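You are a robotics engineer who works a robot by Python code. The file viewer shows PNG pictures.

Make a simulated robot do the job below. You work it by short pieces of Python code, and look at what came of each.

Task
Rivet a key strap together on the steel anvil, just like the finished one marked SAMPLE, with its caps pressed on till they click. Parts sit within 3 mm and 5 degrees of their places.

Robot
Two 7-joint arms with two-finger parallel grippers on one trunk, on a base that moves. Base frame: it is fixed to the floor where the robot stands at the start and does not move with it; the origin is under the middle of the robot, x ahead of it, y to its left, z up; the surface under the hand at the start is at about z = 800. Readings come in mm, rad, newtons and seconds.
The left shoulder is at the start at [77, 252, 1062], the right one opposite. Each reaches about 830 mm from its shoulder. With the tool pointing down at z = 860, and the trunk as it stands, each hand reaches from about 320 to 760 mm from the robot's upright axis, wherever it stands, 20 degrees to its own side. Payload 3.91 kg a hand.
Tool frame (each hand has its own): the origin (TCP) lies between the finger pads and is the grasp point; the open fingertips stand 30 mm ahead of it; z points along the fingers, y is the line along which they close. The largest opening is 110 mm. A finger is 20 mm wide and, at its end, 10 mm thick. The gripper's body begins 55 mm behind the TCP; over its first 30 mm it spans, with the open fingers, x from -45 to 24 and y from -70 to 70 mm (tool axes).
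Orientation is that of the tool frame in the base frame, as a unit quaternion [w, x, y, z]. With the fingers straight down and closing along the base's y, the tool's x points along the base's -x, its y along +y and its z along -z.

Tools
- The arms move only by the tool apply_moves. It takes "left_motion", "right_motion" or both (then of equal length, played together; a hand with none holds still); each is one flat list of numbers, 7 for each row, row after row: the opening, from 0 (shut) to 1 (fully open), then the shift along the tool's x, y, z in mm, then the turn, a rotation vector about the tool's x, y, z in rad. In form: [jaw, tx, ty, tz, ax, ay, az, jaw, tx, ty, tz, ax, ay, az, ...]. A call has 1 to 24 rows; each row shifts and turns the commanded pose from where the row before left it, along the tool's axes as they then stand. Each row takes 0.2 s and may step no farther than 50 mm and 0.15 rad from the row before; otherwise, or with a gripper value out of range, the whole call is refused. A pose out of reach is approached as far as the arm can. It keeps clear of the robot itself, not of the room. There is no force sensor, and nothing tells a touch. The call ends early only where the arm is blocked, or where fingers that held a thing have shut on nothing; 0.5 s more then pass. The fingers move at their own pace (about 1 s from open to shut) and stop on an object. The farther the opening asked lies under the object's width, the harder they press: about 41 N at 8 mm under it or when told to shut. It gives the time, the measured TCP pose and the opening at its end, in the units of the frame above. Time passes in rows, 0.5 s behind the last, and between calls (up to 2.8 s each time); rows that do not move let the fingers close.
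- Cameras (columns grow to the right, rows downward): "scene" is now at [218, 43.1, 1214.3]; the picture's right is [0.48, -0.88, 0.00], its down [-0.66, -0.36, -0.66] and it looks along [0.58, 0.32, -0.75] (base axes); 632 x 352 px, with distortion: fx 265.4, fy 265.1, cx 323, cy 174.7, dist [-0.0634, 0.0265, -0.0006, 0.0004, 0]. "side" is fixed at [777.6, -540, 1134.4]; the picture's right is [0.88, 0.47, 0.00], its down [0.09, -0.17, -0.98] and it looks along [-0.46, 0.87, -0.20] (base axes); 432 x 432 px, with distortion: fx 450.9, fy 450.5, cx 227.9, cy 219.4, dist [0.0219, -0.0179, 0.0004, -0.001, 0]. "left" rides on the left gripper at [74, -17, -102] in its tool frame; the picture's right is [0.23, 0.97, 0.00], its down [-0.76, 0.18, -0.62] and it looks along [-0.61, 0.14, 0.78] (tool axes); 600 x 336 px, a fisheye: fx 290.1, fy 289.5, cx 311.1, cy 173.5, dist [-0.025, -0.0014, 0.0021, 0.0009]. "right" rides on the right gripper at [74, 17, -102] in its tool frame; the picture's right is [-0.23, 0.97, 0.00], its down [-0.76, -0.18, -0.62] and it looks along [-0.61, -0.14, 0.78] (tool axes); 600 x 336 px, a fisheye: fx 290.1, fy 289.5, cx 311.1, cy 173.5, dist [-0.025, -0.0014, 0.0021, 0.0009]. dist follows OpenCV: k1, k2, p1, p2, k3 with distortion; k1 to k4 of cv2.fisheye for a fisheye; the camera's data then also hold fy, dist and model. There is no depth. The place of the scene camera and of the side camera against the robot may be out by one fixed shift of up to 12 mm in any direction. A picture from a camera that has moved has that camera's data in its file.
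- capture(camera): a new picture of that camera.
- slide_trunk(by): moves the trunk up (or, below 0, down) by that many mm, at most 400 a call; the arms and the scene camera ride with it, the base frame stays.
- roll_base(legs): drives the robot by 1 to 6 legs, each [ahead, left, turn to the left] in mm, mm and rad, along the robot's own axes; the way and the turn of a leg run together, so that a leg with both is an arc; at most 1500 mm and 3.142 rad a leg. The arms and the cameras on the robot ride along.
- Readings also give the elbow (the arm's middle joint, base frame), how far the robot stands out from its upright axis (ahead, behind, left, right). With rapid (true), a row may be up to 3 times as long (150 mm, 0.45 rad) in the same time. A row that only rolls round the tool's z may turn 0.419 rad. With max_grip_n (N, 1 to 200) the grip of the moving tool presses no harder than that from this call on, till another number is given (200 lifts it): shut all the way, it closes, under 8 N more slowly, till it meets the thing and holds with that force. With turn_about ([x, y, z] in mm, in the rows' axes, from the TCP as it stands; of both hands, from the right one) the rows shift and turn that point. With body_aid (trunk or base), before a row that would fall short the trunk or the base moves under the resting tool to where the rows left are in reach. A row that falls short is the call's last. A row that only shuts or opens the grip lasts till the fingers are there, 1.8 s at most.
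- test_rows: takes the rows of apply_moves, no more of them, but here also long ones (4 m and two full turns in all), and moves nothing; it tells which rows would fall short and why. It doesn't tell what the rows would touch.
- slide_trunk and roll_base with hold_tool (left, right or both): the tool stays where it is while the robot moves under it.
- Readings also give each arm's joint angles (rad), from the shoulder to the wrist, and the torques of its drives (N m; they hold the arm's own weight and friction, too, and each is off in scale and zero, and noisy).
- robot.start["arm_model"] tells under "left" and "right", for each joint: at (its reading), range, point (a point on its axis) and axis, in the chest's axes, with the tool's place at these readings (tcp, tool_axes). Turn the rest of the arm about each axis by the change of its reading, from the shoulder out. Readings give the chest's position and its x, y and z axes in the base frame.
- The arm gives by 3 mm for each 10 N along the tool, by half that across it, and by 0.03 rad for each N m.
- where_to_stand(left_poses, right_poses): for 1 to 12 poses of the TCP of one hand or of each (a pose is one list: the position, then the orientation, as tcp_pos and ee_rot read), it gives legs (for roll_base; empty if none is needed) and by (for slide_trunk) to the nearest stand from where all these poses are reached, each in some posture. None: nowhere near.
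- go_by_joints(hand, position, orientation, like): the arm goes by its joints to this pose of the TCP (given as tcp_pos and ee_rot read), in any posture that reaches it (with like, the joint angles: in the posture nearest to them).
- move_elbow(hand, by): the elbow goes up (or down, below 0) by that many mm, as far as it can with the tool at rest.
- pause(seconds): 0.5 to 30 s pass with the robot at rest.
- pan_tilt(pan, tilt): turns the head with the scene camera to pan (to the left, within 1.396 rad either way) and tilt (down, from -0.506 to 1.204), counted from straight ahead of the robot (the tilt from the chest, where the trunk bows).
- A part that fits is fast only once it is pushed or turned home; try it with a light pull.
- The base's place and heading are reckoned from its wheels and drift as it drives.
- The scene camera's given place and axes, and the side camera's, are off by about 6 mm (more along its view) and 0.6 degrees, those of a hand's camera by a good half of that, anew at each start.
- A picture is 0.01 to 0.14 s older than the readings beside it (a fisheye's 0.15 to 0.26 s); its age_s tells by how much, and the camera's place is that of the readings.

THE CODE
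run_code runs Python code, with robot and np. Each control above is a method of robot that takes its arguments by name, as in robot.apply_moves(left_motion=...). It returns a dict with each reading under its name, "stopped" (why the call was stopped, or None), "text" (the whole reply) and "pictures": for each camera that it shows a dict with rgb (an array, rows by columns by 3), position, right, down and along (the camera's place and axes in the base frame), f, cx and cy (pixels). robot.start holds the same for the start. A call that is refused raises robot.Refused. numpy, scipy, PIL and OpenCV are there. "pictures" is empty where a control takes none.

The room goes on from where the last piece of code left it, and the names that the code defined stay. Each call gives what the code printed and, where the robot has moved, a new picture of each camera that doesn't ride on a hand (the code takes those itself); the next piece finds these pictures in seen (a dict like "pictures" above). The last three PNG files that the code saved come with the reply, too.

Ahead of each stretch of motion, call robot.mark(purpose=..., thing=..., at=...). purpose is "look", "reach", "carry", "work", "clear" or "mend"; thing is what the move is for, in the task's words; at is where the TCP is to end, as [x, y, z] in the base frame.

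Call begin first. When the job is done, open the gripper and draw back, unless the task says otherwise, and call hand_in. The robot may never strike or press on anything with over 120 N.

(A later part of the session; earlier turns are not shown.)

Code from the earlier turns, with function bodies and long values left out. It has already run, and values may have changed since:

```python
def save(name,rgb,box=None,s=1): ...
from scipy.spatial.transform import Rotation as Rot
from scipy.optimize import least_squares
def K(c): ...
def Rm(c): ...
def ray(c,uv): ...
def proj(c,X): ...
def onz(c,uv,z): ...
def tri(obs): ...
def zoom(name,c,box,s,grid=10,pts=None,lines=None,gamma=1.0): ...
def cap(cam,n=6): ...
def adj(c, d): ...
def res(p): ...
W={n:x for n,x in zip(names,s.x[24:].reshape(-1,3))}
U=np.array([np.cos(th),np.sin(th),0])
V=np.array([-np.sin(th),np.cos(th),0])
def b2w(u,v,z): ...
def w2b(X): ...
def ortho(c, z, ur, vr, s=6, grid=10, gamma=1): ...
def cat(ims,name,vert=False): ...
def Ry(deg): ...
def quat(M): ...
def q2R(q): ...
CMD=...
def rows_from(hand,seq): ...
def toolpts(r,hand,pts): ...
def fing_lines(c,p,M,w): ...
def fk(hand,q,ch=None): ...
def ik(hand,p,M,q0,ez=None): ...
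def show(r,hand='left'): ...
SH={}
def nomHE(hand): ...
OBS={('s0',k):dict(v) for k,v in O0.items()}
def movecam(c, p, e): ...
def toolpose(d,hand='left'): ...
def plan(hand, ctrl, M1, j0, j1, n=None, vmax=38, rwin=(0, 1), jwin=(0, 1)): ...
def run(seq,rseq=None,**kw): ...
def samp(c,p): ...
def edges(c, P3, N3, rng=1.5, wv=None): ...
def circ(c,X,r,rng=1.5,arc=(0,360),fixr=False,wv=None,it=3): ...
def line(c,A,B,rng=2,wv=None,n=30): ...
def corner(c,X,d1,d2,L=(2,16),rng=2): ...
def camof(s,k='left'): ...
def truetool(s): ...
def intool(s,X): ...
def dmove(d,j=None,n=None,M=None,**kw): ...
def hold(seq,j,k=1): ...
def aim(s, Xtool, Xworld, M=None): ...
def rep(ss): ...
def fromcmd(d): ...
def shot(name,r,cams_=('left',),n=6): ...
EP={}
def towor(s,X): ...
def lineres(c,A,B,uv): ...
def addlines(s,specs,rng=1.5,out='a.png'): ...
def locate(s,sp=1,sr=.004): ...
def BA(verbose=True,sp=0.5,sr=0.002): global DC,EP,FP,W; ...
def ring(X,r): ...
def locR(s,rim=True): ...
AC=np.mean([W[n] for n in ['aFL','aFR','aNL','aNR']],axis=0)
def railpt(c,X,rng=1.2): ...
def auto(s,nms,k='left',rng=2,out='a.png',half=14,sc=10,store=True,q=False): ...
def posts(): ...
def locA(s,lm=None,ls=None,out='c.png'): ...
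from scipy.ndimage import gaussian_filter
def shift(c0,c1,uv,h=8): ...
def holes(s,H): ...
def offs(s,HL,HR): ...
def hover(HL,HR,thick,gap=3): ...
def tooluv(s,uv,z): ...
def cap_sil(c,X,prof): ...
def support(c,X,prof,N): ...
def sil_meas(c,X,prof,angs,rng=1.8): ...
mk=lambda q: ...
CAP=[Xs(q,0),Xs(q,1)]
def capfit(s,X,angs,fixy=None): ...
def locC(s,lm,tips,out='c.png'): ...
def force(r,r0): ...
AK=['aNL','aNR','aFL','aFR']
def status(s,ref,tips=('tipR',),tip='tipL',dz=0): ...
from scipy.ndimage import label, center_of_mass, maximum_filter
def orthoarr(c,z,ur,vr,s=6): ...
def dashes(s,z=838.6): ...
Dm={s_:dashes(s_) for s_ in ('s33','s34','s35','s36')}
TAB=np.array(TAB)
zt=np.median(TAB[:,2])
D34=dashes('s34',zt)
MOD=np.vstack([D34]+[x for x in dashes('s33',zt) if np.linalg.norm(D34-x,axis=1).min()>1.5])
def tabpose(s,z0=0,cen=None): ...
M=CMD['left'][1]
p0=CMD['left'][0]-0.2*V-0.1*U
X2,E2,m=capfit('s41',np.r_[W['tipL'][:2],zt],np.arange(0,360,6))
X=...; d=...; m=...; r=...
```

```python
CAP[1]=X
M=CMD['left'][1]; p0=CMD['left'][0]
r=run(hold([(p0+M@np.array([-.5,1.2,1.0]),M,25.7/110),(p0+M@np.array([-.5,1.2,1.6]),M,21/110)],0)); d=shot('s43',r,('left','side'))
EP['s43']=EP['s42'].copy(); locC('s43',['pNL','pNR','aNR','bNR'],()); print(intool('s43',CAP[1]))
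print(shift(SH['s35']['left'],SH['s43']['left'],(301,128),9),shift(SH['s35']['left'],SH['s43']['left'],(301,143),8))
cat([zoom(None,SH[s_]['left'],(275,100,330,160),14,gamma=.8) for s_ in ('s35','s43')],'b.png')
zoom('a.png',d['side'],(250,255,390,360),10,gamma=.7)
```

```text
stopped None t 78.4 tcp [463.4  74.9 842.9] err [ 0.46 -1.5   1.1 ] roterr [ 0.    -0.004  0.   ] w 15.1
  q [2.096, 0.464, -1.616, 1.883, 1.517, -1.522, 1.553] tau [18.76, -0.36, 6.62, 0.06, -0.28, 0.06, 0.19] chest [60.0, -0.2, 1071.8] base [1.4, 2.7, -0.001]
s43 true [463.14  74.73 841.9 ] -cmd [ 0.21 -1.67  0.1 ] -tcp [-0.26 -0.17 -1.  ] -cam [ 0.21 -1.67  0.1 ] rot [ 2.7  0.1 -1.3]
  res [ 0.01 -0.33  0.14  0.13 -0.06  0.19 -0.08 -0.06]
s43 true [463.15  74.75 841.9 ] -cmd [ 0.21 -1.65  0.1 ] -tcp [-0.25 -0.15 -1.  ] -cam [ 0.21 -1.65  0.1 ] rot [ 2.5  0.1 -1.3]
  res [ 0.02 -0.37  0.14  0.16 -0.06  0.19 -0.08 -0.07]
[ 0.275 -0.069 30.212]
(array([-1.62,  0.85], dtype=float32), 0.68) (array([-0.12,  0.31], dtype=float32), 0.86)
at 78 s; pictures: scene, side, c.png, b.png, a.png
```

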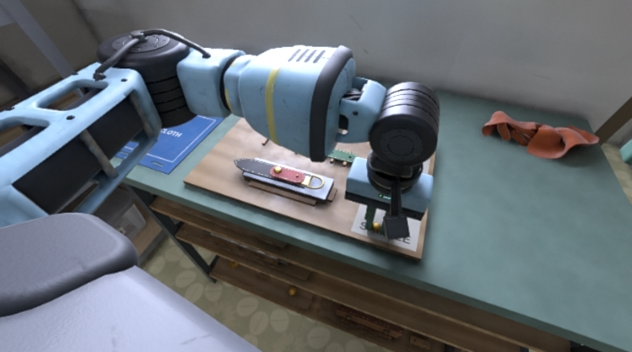

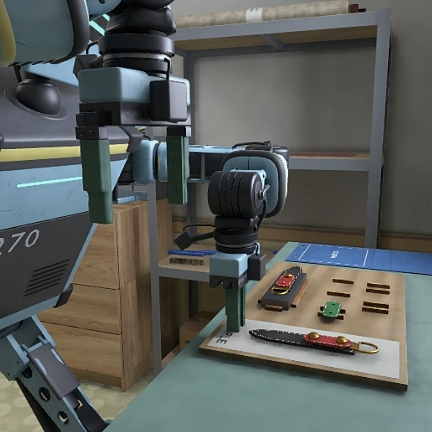

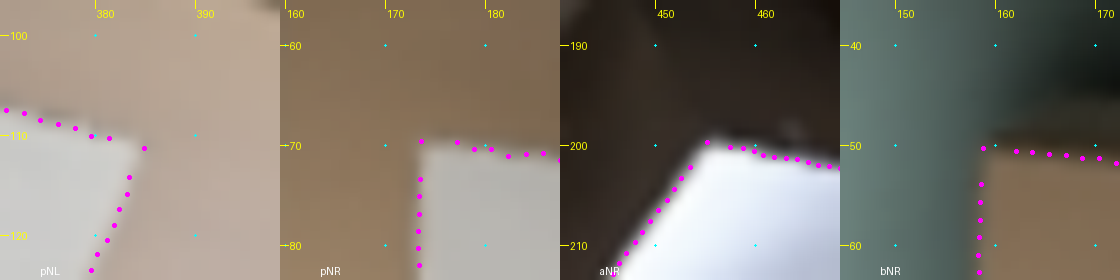

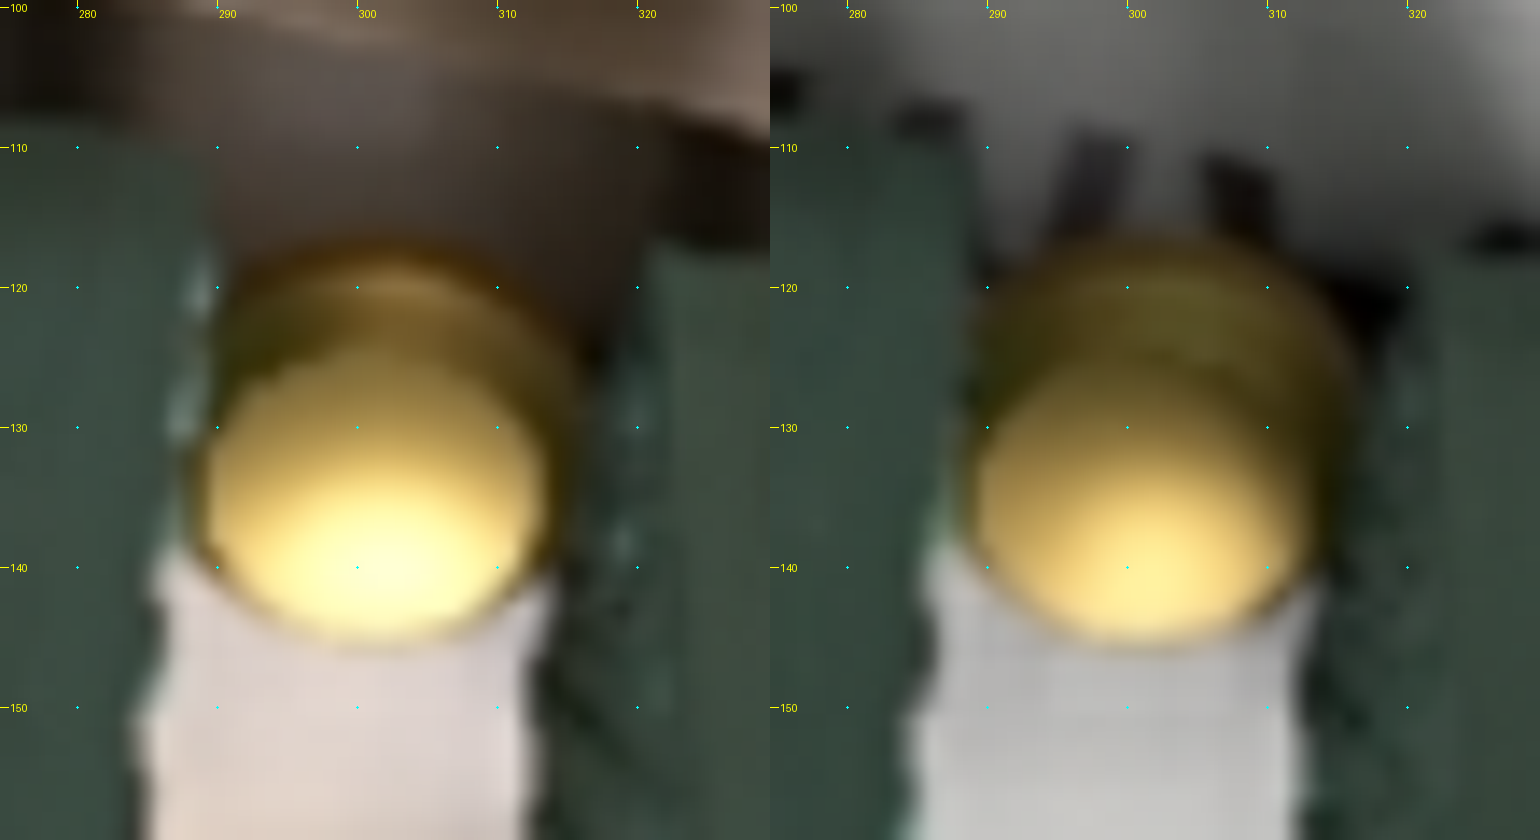

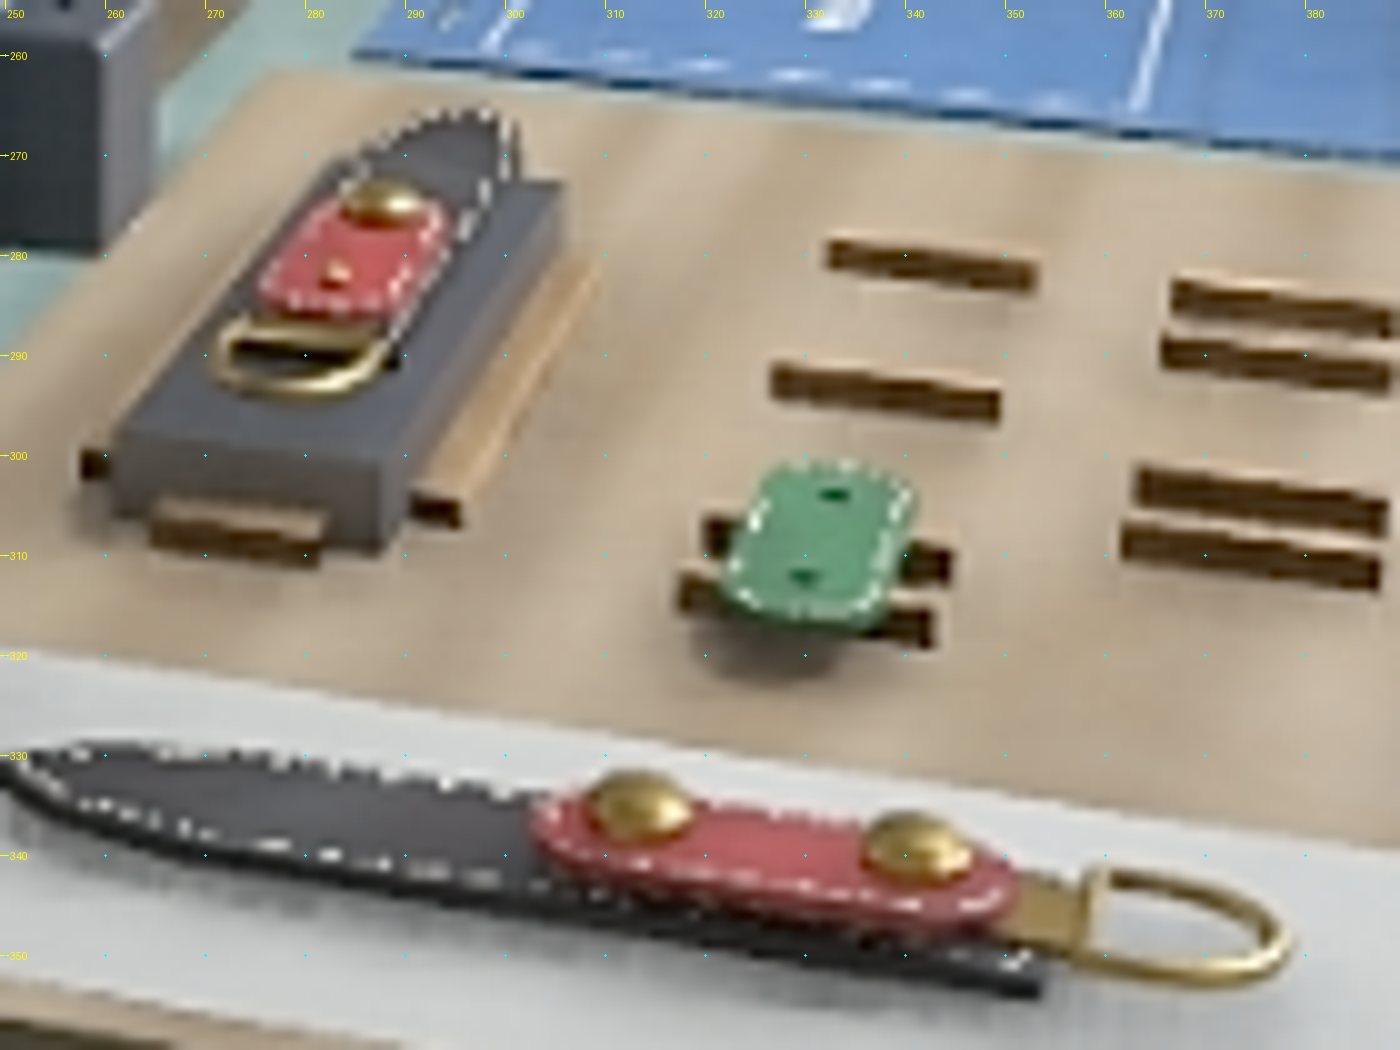

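```python
M=Ry(7.45); tgt=W['tipR'].copy(); tgt[2]=842.1+2.8; tgt=tgt-M@[0.2,0,30.3]+0.3*V
robot.mark(purpose='carry',thing='second rivet cap',at=[float(x) for x in tgt-[0,0,5]])
seq=plan('left',[CMD['left'][0]+[0,0,65],tgt+[0,0,32],tgt],M,0,0,n=10)
print([ w2b(q[0]).round().tolist() for q in seq])
r=run(hold(seq,0,4)); d=shot('s44',r,('left','side'))
zoom('a.png',d['left'],(0,0,600,336),3,grid=20)
locC('s44',AK,()); print('tip',intool('s44',W['tipR'])); tabpose('s44',cen='tipR')
print(shift(SH['s37']['left'],SH['s44']['left'],(301,128),9))
cat([zoom(None,SH[s_]['left'],(275,100,330,160),14,gamma=.8) for s_ in ('s36','s44')],'b.png')
```

```text
[[-40.0, -183.0, 848.0], [-38.0, -175.0, 864.0], [-33.0, -154.0, 881.0], [-27.0, -130.0, 890.0], [-20.0, -104.0, 895.0], [-14.0, -78.0, 896.0], [-8.0, -52.0, 894.0], [-2.0, -31.0, 888.0], [0.0, -21.0, 880.0], [0.0, -20.0, 875.0]]
stopped None t 81.3 tcp [481.4 241.9 874.6] err [-0.13 -1.2  -0.6 ] roterr [ 0.    -0.004  0.   ] w 15.1
  q [2.122, 0.906, -1.553, 1.969, 1.566, -1.581, 1.194] tau [16.94, 0.0, 6.56, -0.59, -0.29, 0.07, 0.22] chest [59.3, -0.1, 1072.6] base [1.4, 2.7, -0.001]
s44 true [482.15 242.59 875.06] -cmd [ 0.62 -0.5  -0.14] -tcp [0.75 0.69 0.46] -cam [ 0.62 -0.5  -0.14] rot [-4.  10.7 -5.6]
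  res [ 2.83  0.16  0.06  0.03 -0.57 -1.23 -0.1   0.01]
s44 true [482.01 242.63 874.87] -cmd [ 0.48 -0.46 -0.33] -tcp [0.61 0.73 0.27] -cam [ 0.48 -0.46 -0.33] rot [-5.2  7.6 -4.6]
  res [ 1.69  0.14  0.05  0.02 -1.04 -0.79 -0.08  0.03]
tip [ 0.349  0.354 32.534]
s44 12 tab moved (u,v,z) [-0.76  0.45  1.17] rot [-0.009  0.014 -0.003] tab in tool [ 1.08  0.81 35.26] med 0.11
(array([ 0.5 , -0.06], dtype=float32), 0.96)
at 81 s; pictures: scene, side, a.png, c.png, b.png
```

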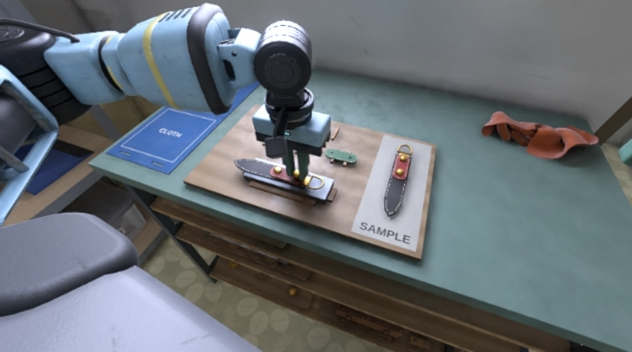

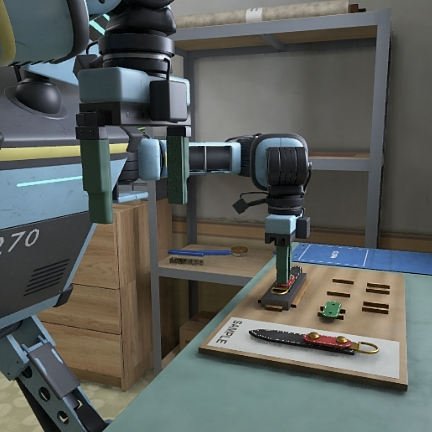

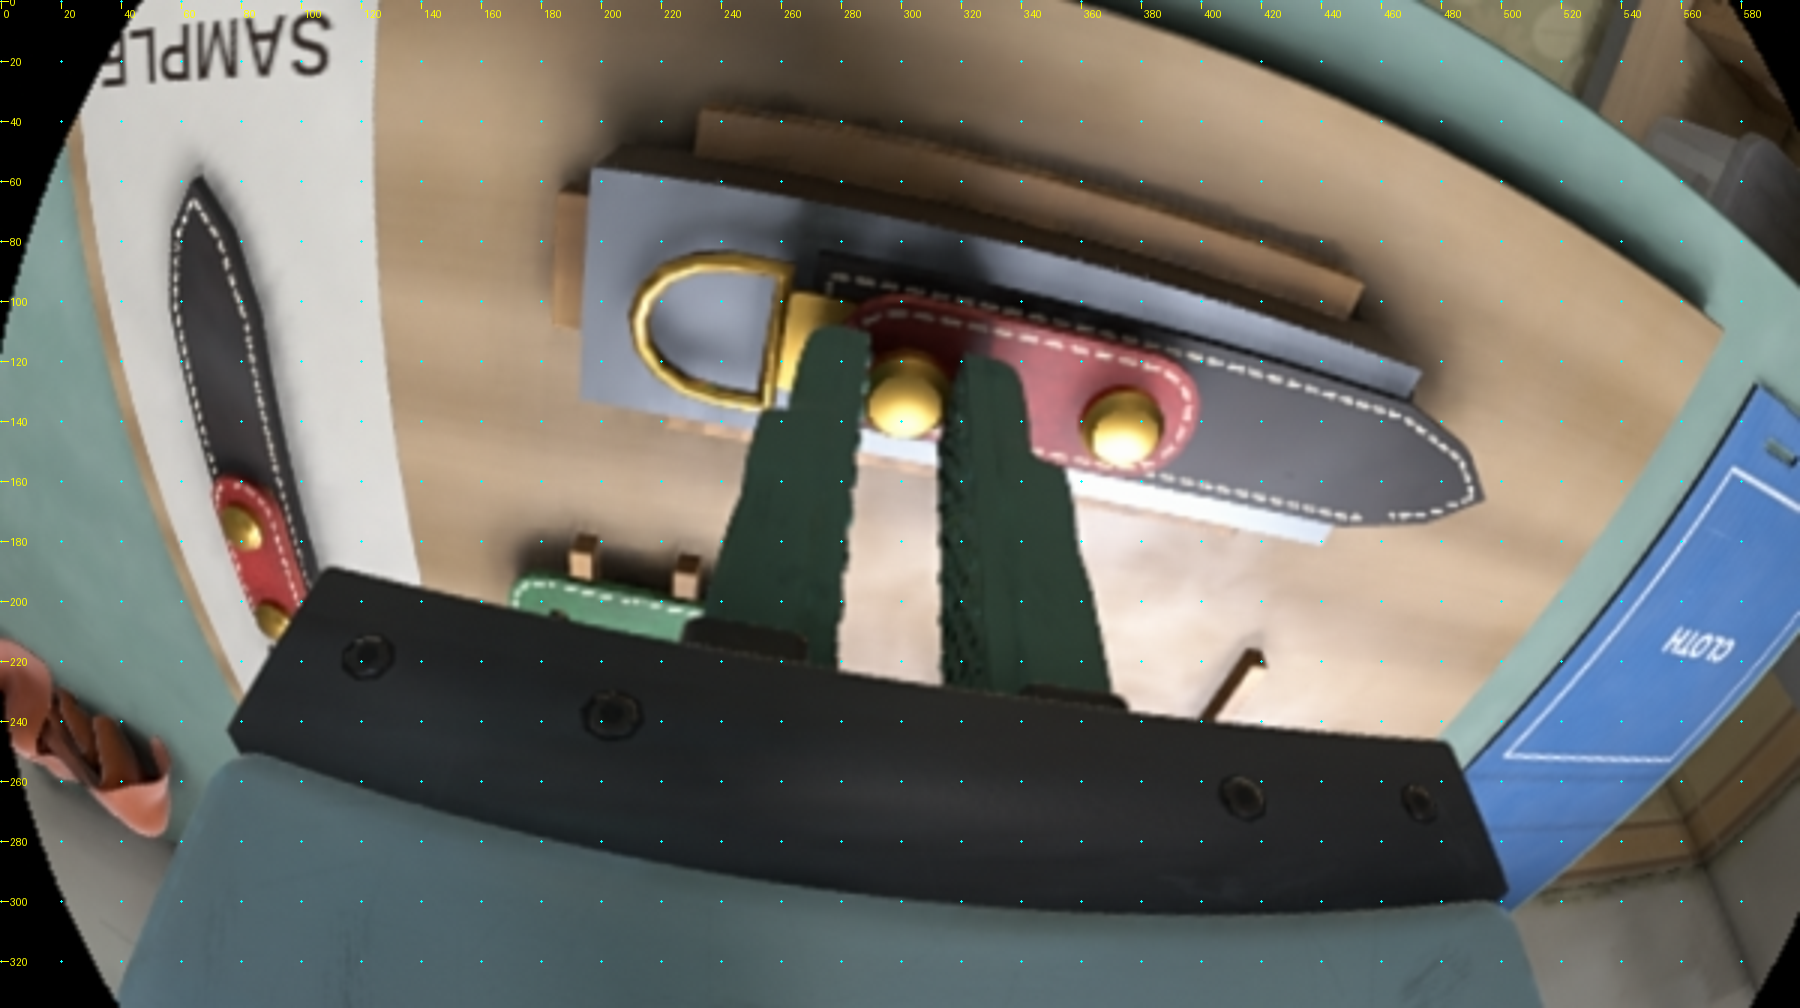

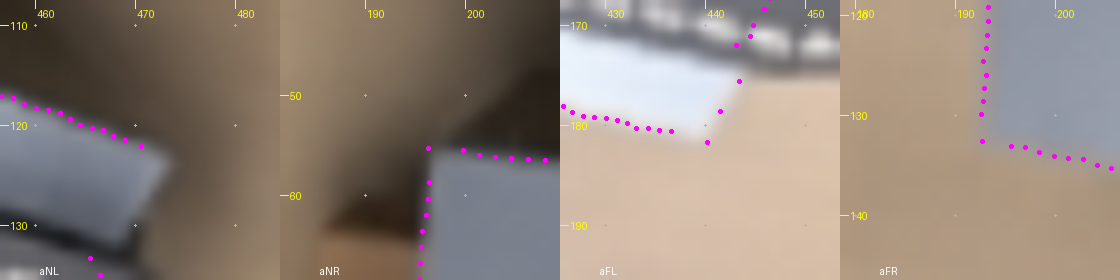

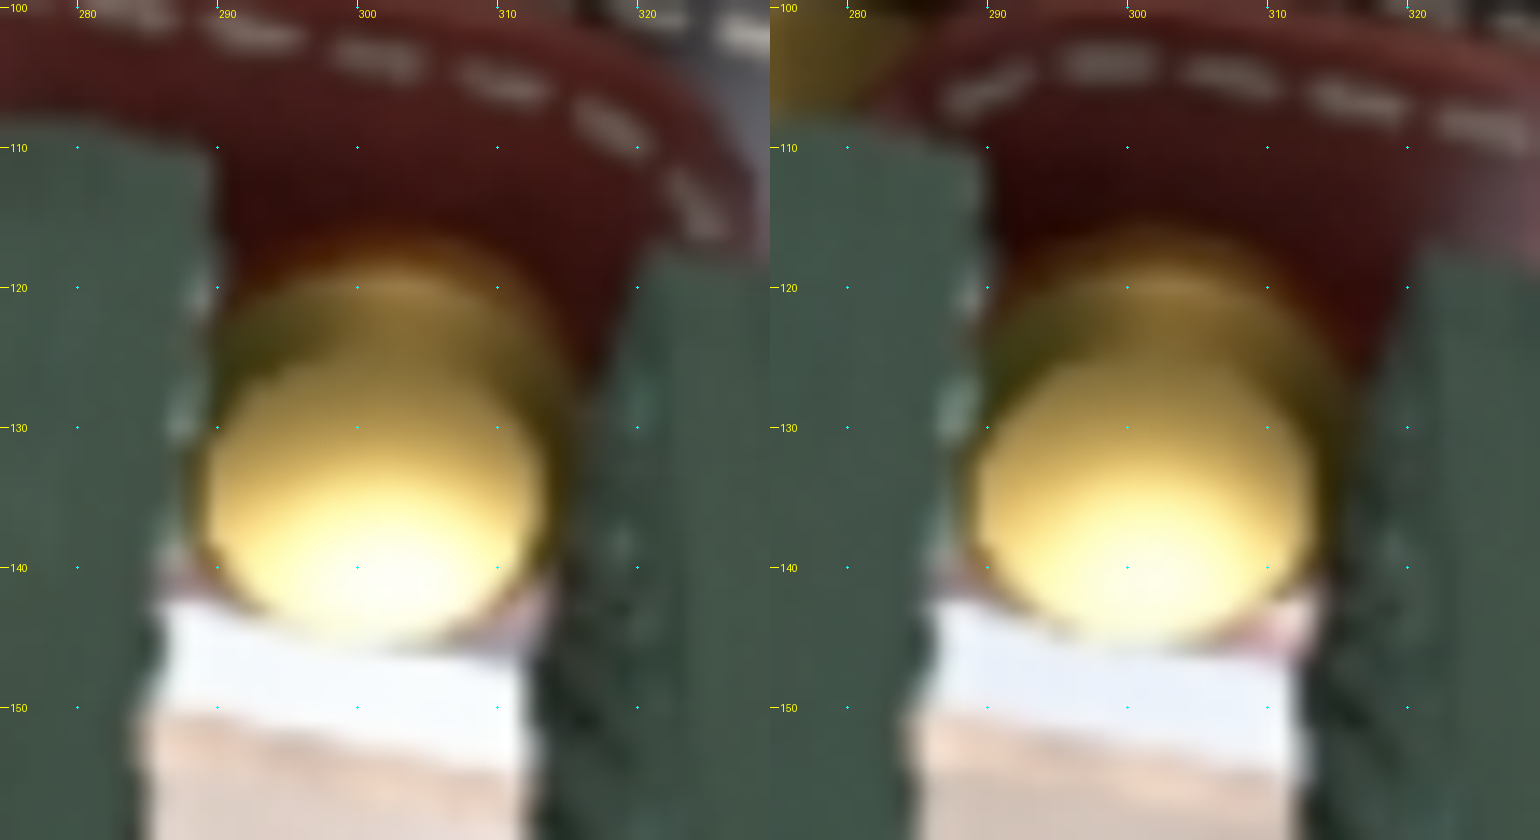

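```python
OBS[('s44','left')]['aNL']=(473.9,123.4); locate('s44',sp=3)
addlines('s44',[('aNL','aNR',.03,.97),('bNL','bNR',.03,.4)],out=None,rng=1.2); locate('s44',sp=3)
print('tip',intool('s44',W['tipR'])); tabpose('s44',cen='tipR')
X2,E2,m=capfit('s44',np.r_[W['tipL'][:2],zt],np.arange(0,360,6)); print('cap1-post',X2[:2]-W['tipL'][:2],m)
```

```text
s44 true [482.03 242.2  873.69] -cmd [ 0.5  -0.9  -1.51] -tcp [ 0.63  0.3  -0.91] -cam [ 0.5  -0.9  -1.51] rot [-3.9 -1.8 -2.2]
  res [ 0.05 -0.02  0.06 -0.1  -0.13 -0.01 -0.02  0.17]
s44 true [482.04 242.22 873.71] -cmd [ 0.51 -0.88 -1.49] -tcp [ 0.64  0.32 -0.89] -cam [ 0.51 -0.88 -1.49] rot [-4.1 -1.3 -2.3]
  res [ 0.04 -0.04  0.07 -0.1  -0.13 -0.01 -0.02  0.18  0.03  0.02  0.    0.01 -0.01 -0.05]
tip [ 0.616  0.771 31.371]
s44 17 tab moved (u,v,z) [-0.49 -0.    0.07] rot [-0.005  0.008  0.002] tab in tool [ 1.11  0.78 35.19] med 0.13
cap1-post [-0.063  0.322] 0.1634225315599167
at 81 s; pictures: none, as the robot has not moved
```

```python
_corner=corner
def corner(c,X,d1,d2,L=(2,16),rng=2):
    short=(np.linalg.norm(X-W['aNL'])<1 or np.linalg.norm(X-W['aFL'])<1)
    if not short: return _corner(c,X,d1,d2,L,rng)
    n=8; P3=X+np.linspace(1.2,4.5,n)[:,None]*d1; E1,ok,g=edges(c,P3,np.tile(d2,(n,1)),rng); E1=E1[ok]
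    b,db,E2=line(c,X+2*d2,X+16*d2,rng); a=np.median(E1,axis=0)
    t=np.linalg.lstsq(np.c_[d1,-db],b-a,rcond=None)[0]; return a+t[0]*d1,np.vstack([E1,E2])
M=CMD['left'][1]; p0=CMD['left'][0]
r=run(hold([(p0+M@np.array([.4,.75,0]),M,0)],0,4)); d=shot('s45',r,('left',))
EP['s45']=EP['s44'].copy(); locC('s45',AK,()); addlines('s45',[('aNL','aNR',.03,.97),('bNL','bNR',.03,.4)],out=None,rng=1.2); locate('s45',sp=3)
print('tip',intool('s45',W['tipR']))
```

```text
stopped None t 82.4 tcp [482.  242.8 874.5] err [ 0.97 -0.99 -0.7 ] roterr [ 0.    -0.004  0.   ] w 15.1
  q [2.122, 0.909, -1.552, 1.97, 1.566, -1.581, 1.192] tau [16.8, -0.72, 6.32, -0.63, -0.28, 0.02, 0.18] chest [59.3, -0.1, 1072.6] base [1.4, 2.7, -0.001]
s45 true [481.48 243.   874.16] -cmd [ 0.45 -0.78 -1.04] -tcp [-0.52  0.2  -0.34] -cam [ 0.45 -0.78 -1.04] rot [-3.2 -0.9 -2. ]
  res [ 0.    0.05  0.07 -0.04 -0.01 -0.09 -0.09  0.08]
s45 true [481.49 243.   874.15] -cmd [ 0.45 -0.79 -1.05] -tcp [-0.51  0.2  -0.35] -cam [ 0.45 -0.79 -1.05] rot [-3.1 -1.  -2.1]
  res [ 0.    0.04  0.08 -0.05 -0.02 -0.08 -0.09  0.08]
s45 true [481.46 243.07 874.17] -cmd [ 0.42 -0.72 -1.03] -tcp [-0.54  0.27 -0.33] -cam [ 0.42 -0.72 -1.03] rot [-3.8 -1.5 -2.5]
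  res [ 0.03  0.03  0.04 -0.04  0.01 -0.08 -0.08  0.04 -0.06 -0.02  0.04  0.05  0.04  0.02]
tip [ 0.159 -0.152 31.841]
at 82 s; pictures: scene, side, c.png
```

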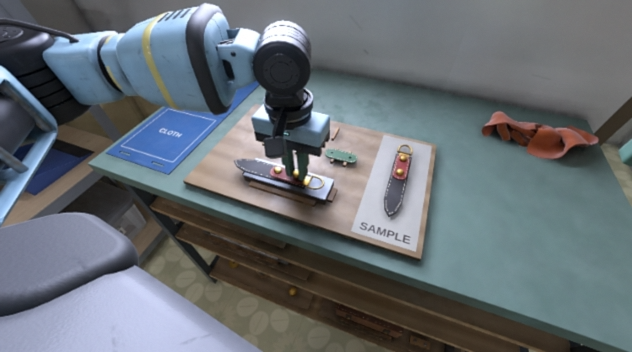

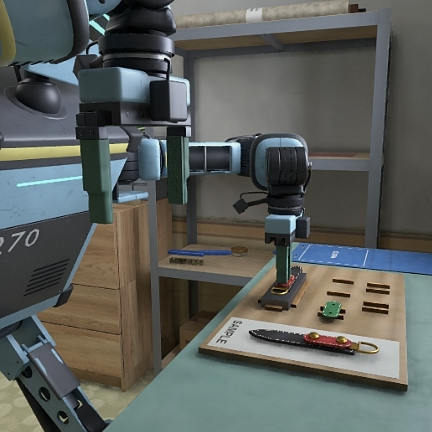

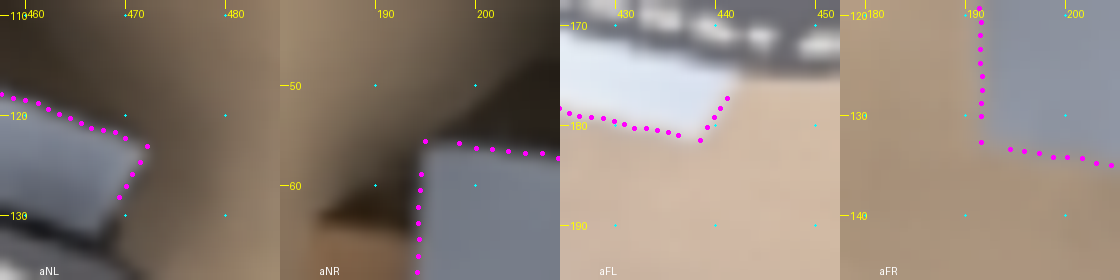

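```python
robot.mark(purpose='work',thing='second rivet cap',at=[float(x) for x in CMD['left'][0]-[0,0,6.5]])
M=CMD['left'][1]; p0=CMD['left'][0]
r=run(hold([(p0+[0,0,-z],M,0) for z in (1.5,3,4.5,5.7)],0,3)); d=shot('s46',r,('left','side'))
status('s46','s45',tips=(),tip='tipR',dz=-.4)
if intool('s46',W['tipR'])[2]<28.8:
    p0=CMD['left'][0]
    r=run(hold([(p0+[0,0,-z],M,0) for z in (1.5,3.5,5.5,7.5,10,12.3,14)],0,3)); d=shot('s47',r,('left','side'))
    status('s47','s45',tips=(),tip='tipR',dz=-.4); print(shift(SH['s46']['left'],SH['s47']['left'],(301,128),9))
    tabpose('s46',cen='tipR'); tabpose('s47',cen='tipR')
cat([zoom(None,SH[s_]['left'],(265,90,340,160),11,gamma=.8) for s_ in ('s46','s47') if s_ in SH],'b.png')
```

```text
stopped None t 83.9 tcp [480.1 242.7 869.6] err [-0.93 -1.09  0.1 ] roterr [ 0.    -0.006  0.   ] w 15.1
  q [2.114, 0.913, -1.555, 1.972, 1.557, -1.574, 1.192] tau [16.07, 0.11, 5.87, -0.48, -0.25, 0.0, 0.15] chest [59.2, -0.2, 1072.6] base [1.4, 2.7, -0.001]
F [ 0.2 -0.1  1.4]
s46 true [481.   243.61 869.69] -cmd [-0.03 -0.18  0.19] -tcp [0.9  0.91 0.09] -cam [-0.03 -0.18  0.19] rot [-3.  -2.4 -1.8]
  res [-0.08  0.07  0.12 -0.03  0.09 -0.09 -0.18  0.06]
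s46 true [481.01 243.59 869.68] -cmd [-0.03 -0.2   0.18] -tcp [0.91 0.89 0.08] -cam [-0.03 -0.2   0.18] rot [-2.8 -2.3 -1.8]
  res [-0.07  0.06  0.12 -0.03  0.08 -0.08 -0.18  0.06]
tip in tool [-0.202 -0.767 27.343]
stopped None t 86.0 tcp [480.7 242.4 868.4] err [-0.33 -1.39 12.9 ] roterr [ 0.001 -0.014  0.002] w 15.1
  q [2.105, 0.913, -1.552, 1.974, 1.545, -1.569, 1.192] tau [5.57, -0.76, -1.36, -0.01, -0.04, 0.44, 0.26] chest [58.3, -0.3, 1073.8] base [1.4, 2.7, -0.001]
F [-0.2  2.2 25.4]
s47 true [481.45 243.15 867.87] -cmd [ 0.41 -0.64 12.37] -tcp [ 0.75  0.75 -0.53] -cam [ 0.41 -0.64 12.37] rot [-0.6 -3.8  0.4]
  res [-0.12 -0.02 -0.1  -0.33  0.04  0.07  0.2   0.22]
s47 true [481.52 243.17 867.84] -cmd [ 0.49 -0.62 12.34] -tcp [ 0.82  0.77 -0.56] -cam [ 0.49 -0.62 12.34] rot [-0.5 -3.5  0.7]
  res [-0.15 -0.02 -0.13 -0.43  0.06  0.07  0.29  0.23]
tip in tool [ 0.294 -0.348 25.508]
(array([0.  , 0.05], dtype=float32), 0.99)
s46 15 tab moved (u,v,z) [ 0.29  0.56 -1.59] rot [0.016 0.007 0.008] tab in tool [-0.48 -0.19 32.82] med 0.27
s47 15 tab moved (u,v,z) [ 0.86  0.82 -2.17] rot [ 0.007 -0.     0.01 ] tab in tool [-0.54  0.48 31.57] med 0.21
at 86 s; pictures: scene, side, c.png, b.png
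```

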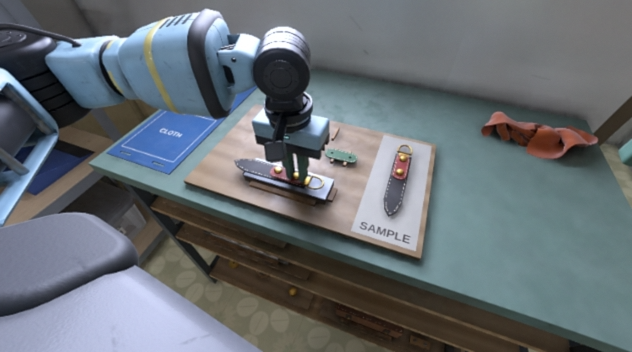

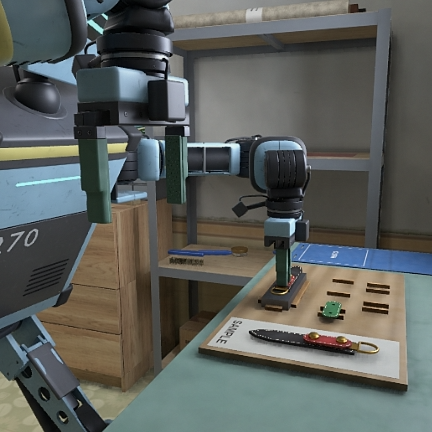

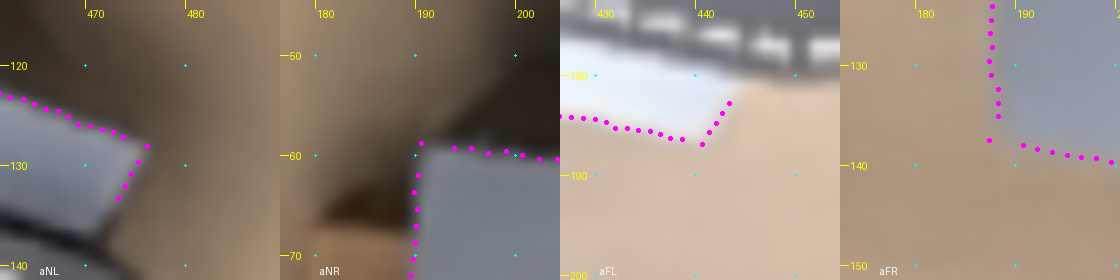

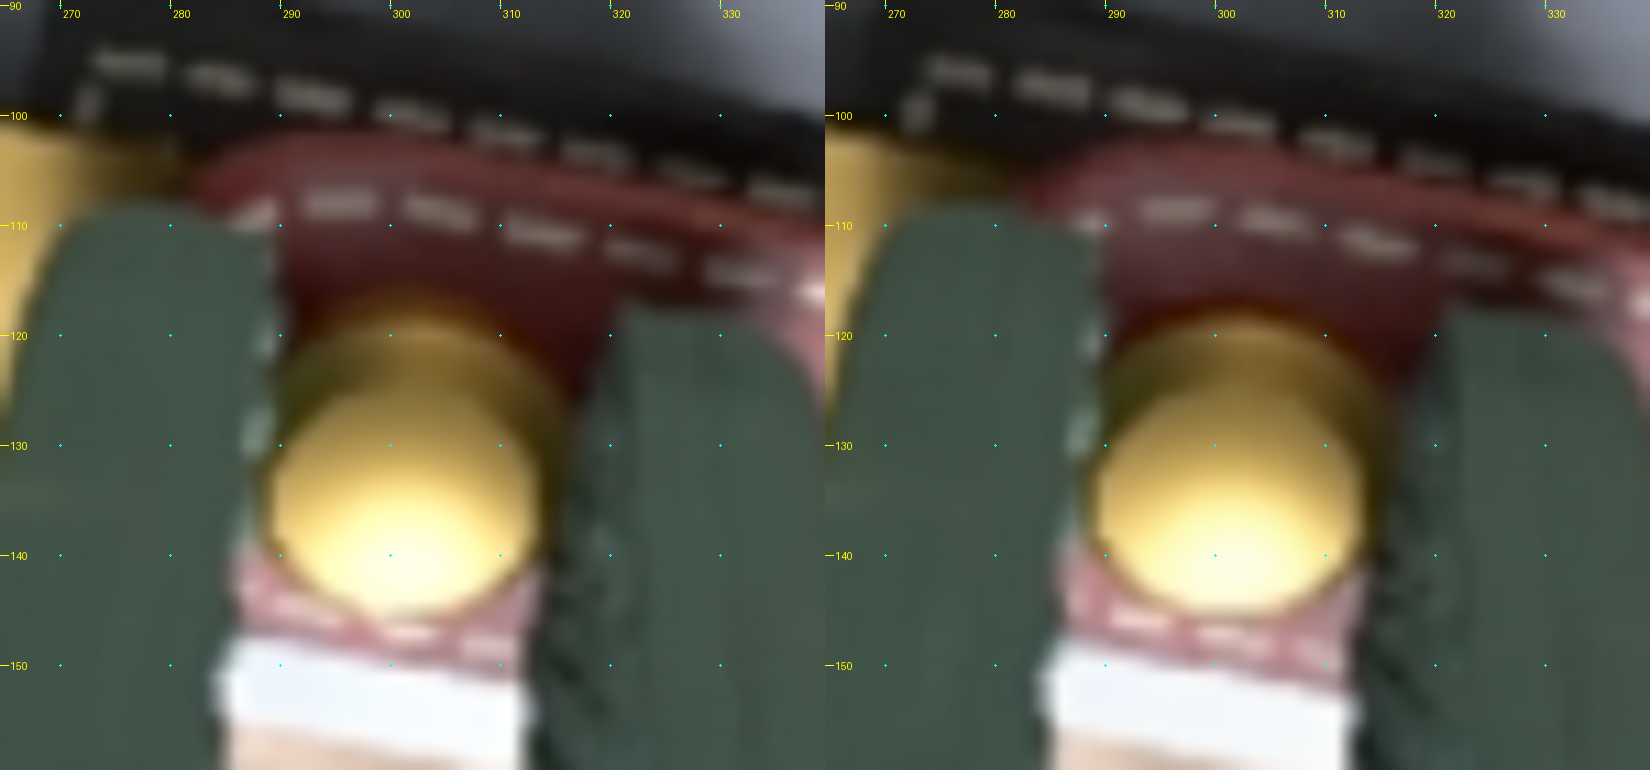

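```python
M=CMD['left'][1]; p0=CMD['left'][0]-0.3*V
r=run(hold([(np.r_[p0[:2],z],M,0) for z in (859,864,868,869.6,870.4)],0,3)); d=shot('s48',r,('left','side'))
status('s48','s45',tips=(),tip='tipR',dz=-.4)
print('cap',shift(SH['s47']['left'],SH['s48']['left'],(301,128),9))
for nm_,uv in [('anvil NR',(191,59)),('anvil FR',(188,139)),('ring',(209,112)),('ring corner',(259,92)),('strap corner',(274,97)),('tab stitch',(297,108)),('cap1',(375,148)),('tail',(495,172))]: print(nm_,shift(SH['s47']['left'],SH['s48']['left'],uv,8))
for nm_,uv in [('ring',(279,292)),('sample',(341,339))]: print('side',nm_,shift(SH['s47']['side'],SH['s48']['side'],uv,6))
cat([ortho(camof(s_),zt,(-32,28),(-95,125),8,gamma=.8) for s_ in ('s47','s48')],'b.png',True)
cat([zoom(None,SH[s_]['side'],(258,260,308,305),16,gamma=.8) for s_ in ('s47','s48')],'a.png')
```

```text
stopped None t 87.7 tcp [481.3 242.5 869.8] err [ 0.23 -0.99 -0.6 ] roterr [ 0.002 -0.002  0.002] w 15.1
  q [2.124, 0.911, -1.569, 1.97, 1.56, -1.567, 1.192] tau [17.14, -0.33, 6.61, -0.15, -0.28, 0.15, 0.23] chest [60.1, -0.4, 1073.6] base [1.4, 2.7, -0.001]
F [-0.2  0.5 -0.6]
s48 true [481.41 243.31 869.38] -cmd [ 0.34 -0.18 -1.02] -tcp [ 0.11  0.81 -0.42] -cam [ 0.34 -0.18 -1.02] rot [-1.6  0.1 -0.8]
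  res [-0.07  0.12  0.01 -0.03  0.09 -0.12 -0.04  0.03]
s48 true [481.43 243.29 869.33] -cmd [ 0.36 -0.2  -1.07] -tcp [ 0.13  0.79 -0.47] -cam [ 0.36 -0.2  -1.07] rot [-1.4  0.2 -0.9]
  res [-0.06  0.11  0.03 -0.    0.08 -0.12 -0.07  0.  ]
tip in tool [ 0.121 -0.468 26.999]
cap (array([-0.01,  0.03], dtype=float32), 1.0)
anvil NR (array([ 0.72, -0.59], dtype=float32), 0.98)
anvil FR (array([ 0.73, -0.16], dtype=float32), 0.74)
ring (array([0.13, 0.07], dtype=float32), 1.0)
ring corner (array([ 0.42, -0.  ], dtype=float32), 0.95)
strap corner (array([ 0.18, -0.22], dtype=float32), 0.95)
tab stitch (array([ 0.18, -0.28], dtype=float32), 0.92)
cap1 (array([-0.5 , -1.38], dtype=float32), 0.99)
tail None
side ring None
side sample (array([0.01, 0.  ], dtype=float32), 1.0)
at 88 s; pictures: scene, side, c.png, b.png, a.png
```

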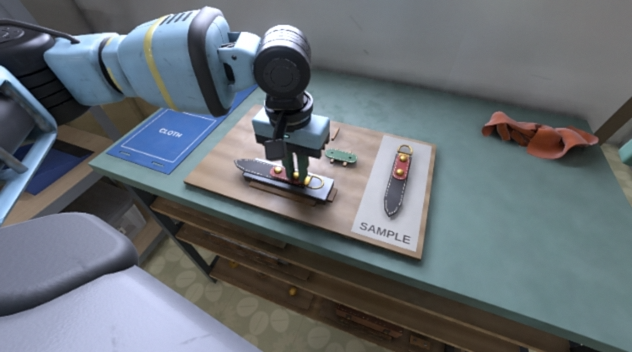

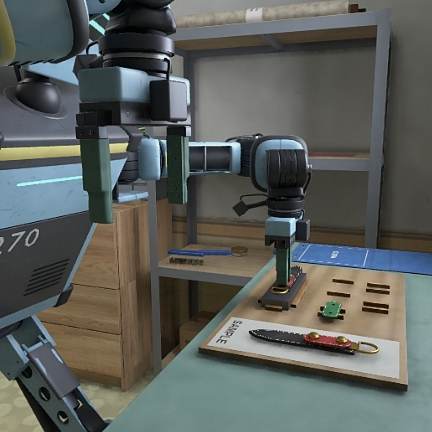

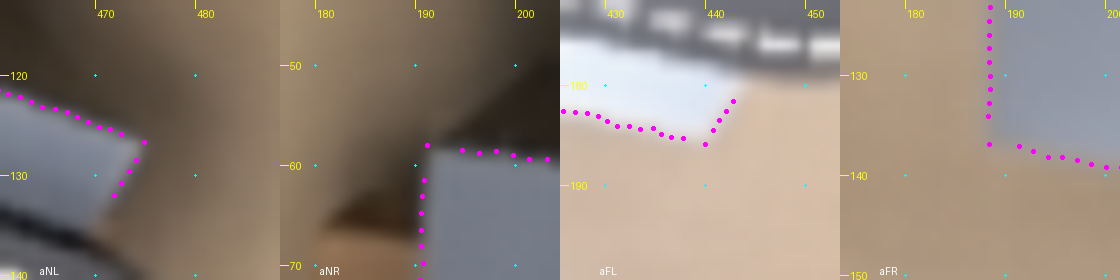

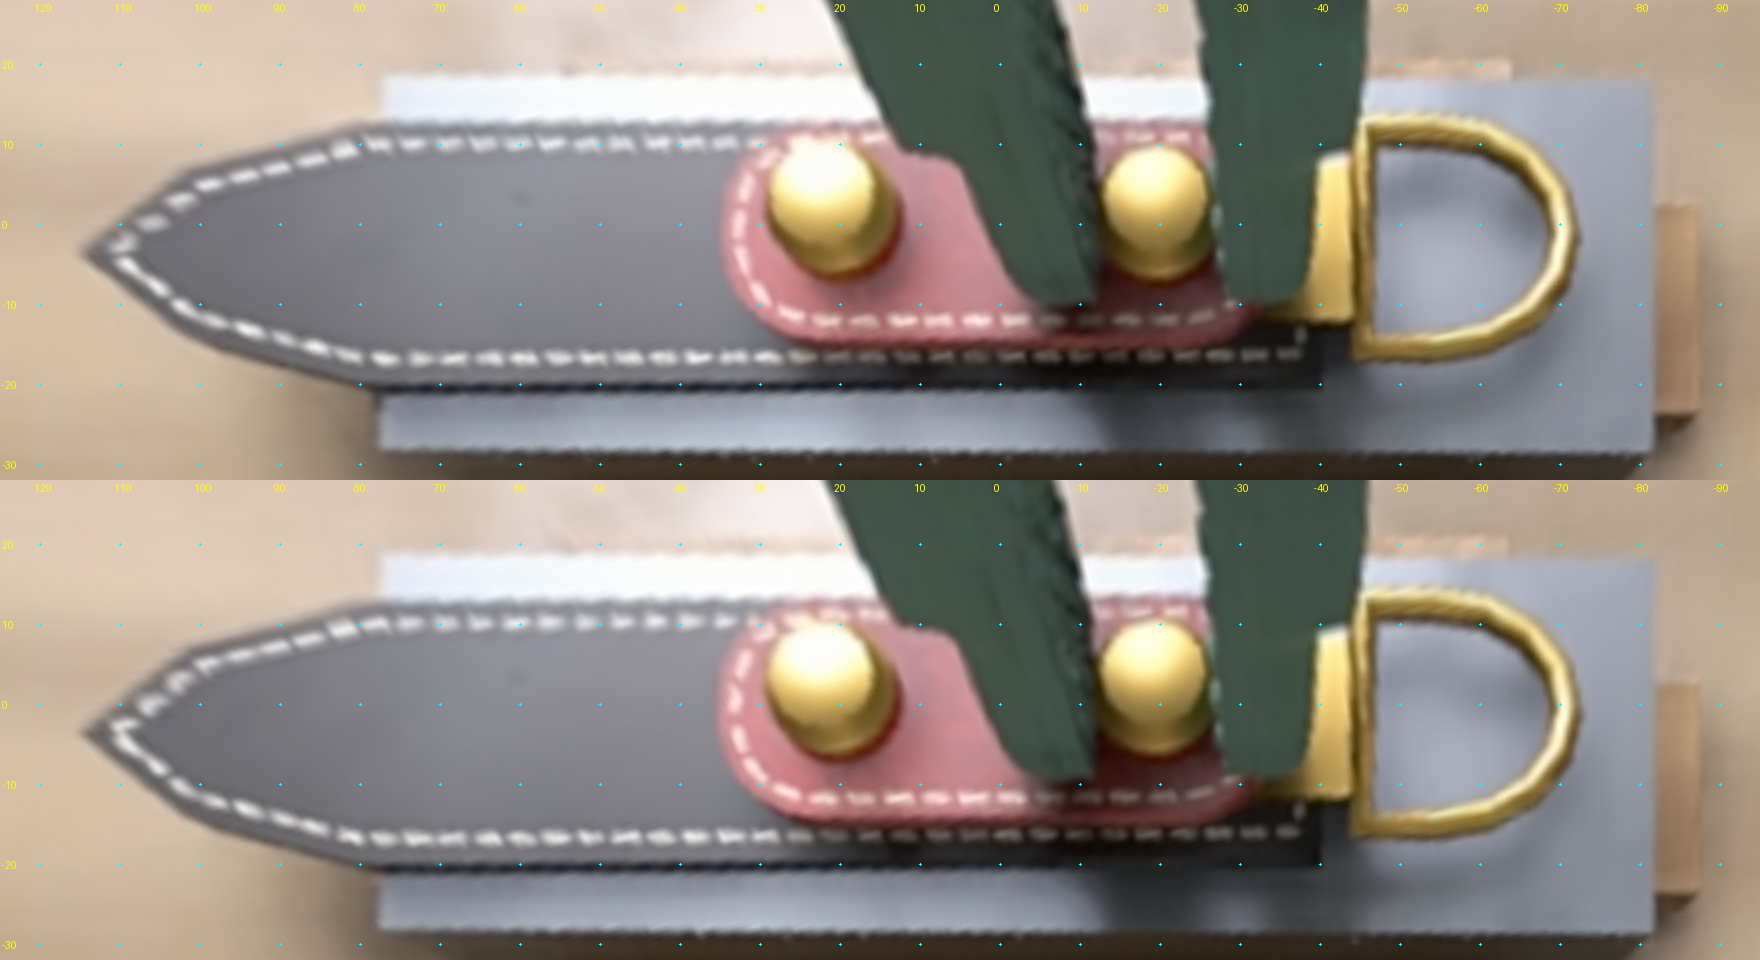

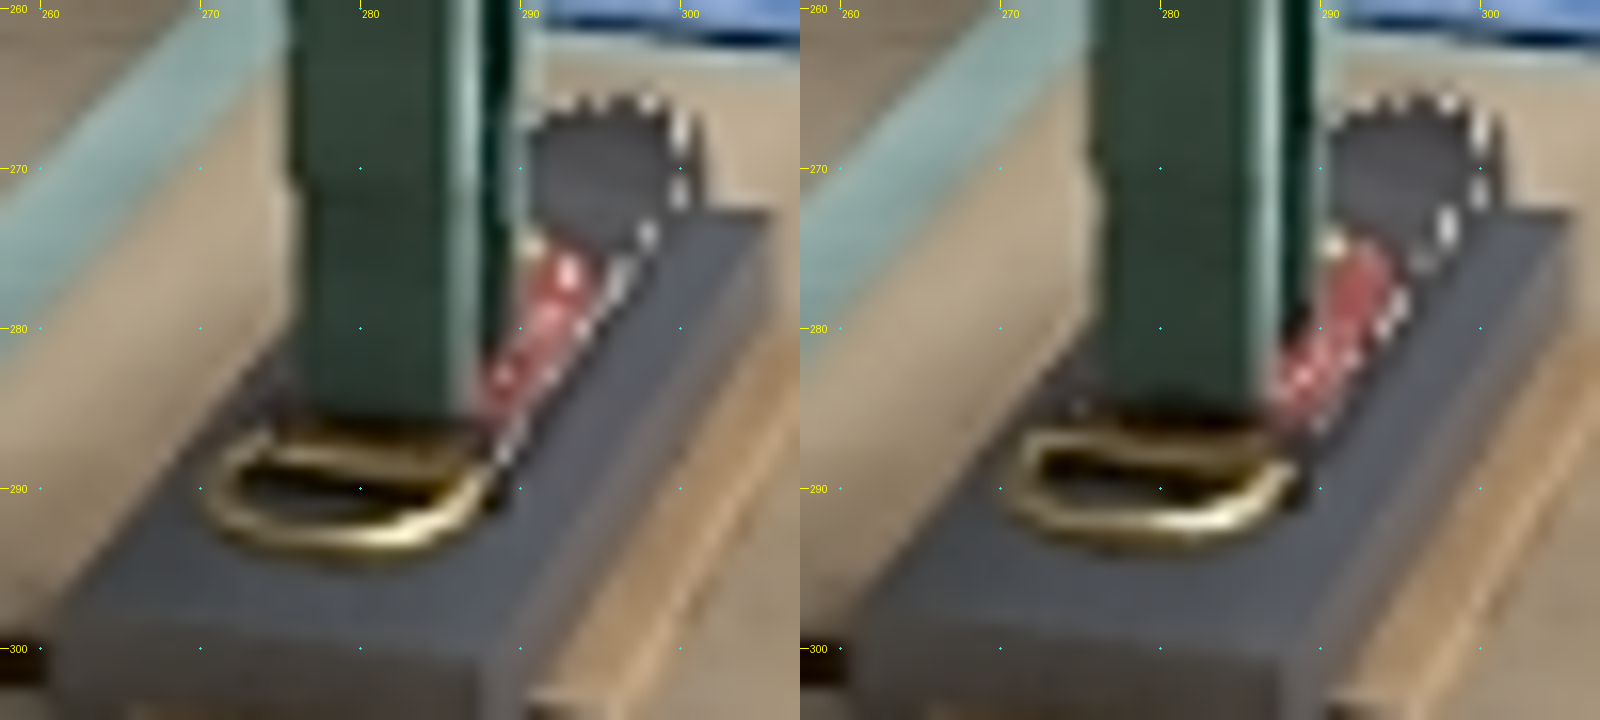

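```python
M=CMD['left'][1]; p0=CMD['left'][0]-0.2*V
r=run(hold(hold([(np.r_[p0[:2],z],M,0) for z in (869.4,868.6)],0,2),26/110)); d=shot('s49',r,('left',))
tgt=CMD['left'][0]+[-15,25,110]
robot.mark(purpose='clear',thing='finished key strap',at=[float(x) for x in tgt])
seq=plan('left',[CMD['left'][0]+[0,0,70],tgt],M,26/110,1,n=7,jwin=(.2,1))
r=run(hold(seq,1,2)); d=shot('s50',r,('left','side','scene'))
status('s49','s45',tips=(),tip='tipR',dz=-.4)
for n in ('tipL','tipR'):
    X2,E2,m=capfit('s49',np.r_[W[n][:2],zt],np.arange(0,360,6)); print('cap-post',n,X2[:2]-W[n][:2],m)
locC('s50',AK,())
zoom('a.png',d['left'],(60,0,480,220),4,grid=20)
zoom('b.png',d['side'],(235,255,410,365),9,gamma=.8)
sm=ortho(camof('s0','right'),824,(-20,190),(-230,-172),7,grid=0).rotate(-90,expand=True)
cat([ortho(camof('s49'),zt,(-30,28),(-80,130),7,grid=0),ortho(camof('s50'),zt,(-30,28),(-80,130),7,grid=0),sm],'c.png',True)
```

```text
stopped None t 89.2 tcp [481.2 242.8 869.2] err [ 0.1  -0.49  0.6 ] roterr [ 0.002 -0.002  0.002] w 25.7
  q [2.122, 0.911, -1.569, 1.97, 1.559, -1.566, 1.192] tau [16.7, 0.1, 6.46, -0.34, -0.28, 0.04, 0.17] chest [60.0, -0.4, 1073.6] base [1.4, 2.7, -0.001]
stopped None t 91.1 tcp [465.9 267.7 979.1] err [-0.2  -0.59  0.5 ] roterr [0.    0.    0.002] w 109.9
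  q [2.332, 0.972, -1.473, 1.974, 1.775, -1.763, 1.157] tau [15.49, -1.94, 6.14, -1.64, -0.31, 0.07, 0.24] chest [60.4, 1.0, 1069.9] base [1.4, 2.7, -0.001]
F [ 0.  -0.  -0.3]
s49 true [481.51 243.18 868.65] -cmd [ 0.41 -0.11  0.05] -tcp [ 0.31  0.38 -0.55] -cam [ 0.41 -0.11  0.05] rot [-1.6 -0.2 -1.5]
  res [-0.02  0.07  0.12  0.04  0.05 -0.11 -0.22 -0.02]
s49 true [481.5  243.14 868.61] -cmd [ 0.4  -0.15  0.01] -tcp [ 0.3   0.34 -0.59] -cam [ 0.4  -0.15  0.01] rot [-1.2 -0.5 -1.6]
  res [-0.01  0.05  0.12  0.04  0.04 -0.07 -0.21 -0.02]
tip in tool [ 0.191 -0.312 26.281]
cap-post tipL [0.198 0.162] 0.25692534884713325
cap-post tipR [-0.114  0.161] 0.1884676857663692
s50 true [465.91 268.82 978.14] -cmd [-0.19  0.53 -0.46] -tcp [ 0.01  1.12 -0.96] -cam [-0.19  0.53 -0.46] rot [-1.8  0.  -0.6]
  res [ 0.06  0.09  0.05 -0.08 -0.07 -0.16 -0.05  0.15]
s50 true [465.89 268.78 978.08] -cmd [-0.21  0.49 -0.52] -tcp [-0.01  1.08 -1.02] -cam [-0.21  0.49 -0.52] rot [-1.7 -0.2 -0.6]
  res [ 0.02  0.09  0.06 -0.1  -0.03 -0.14 -0.05  0.15]
at 91 s; pictures: scene, side, a.png, b.png, c.png
```

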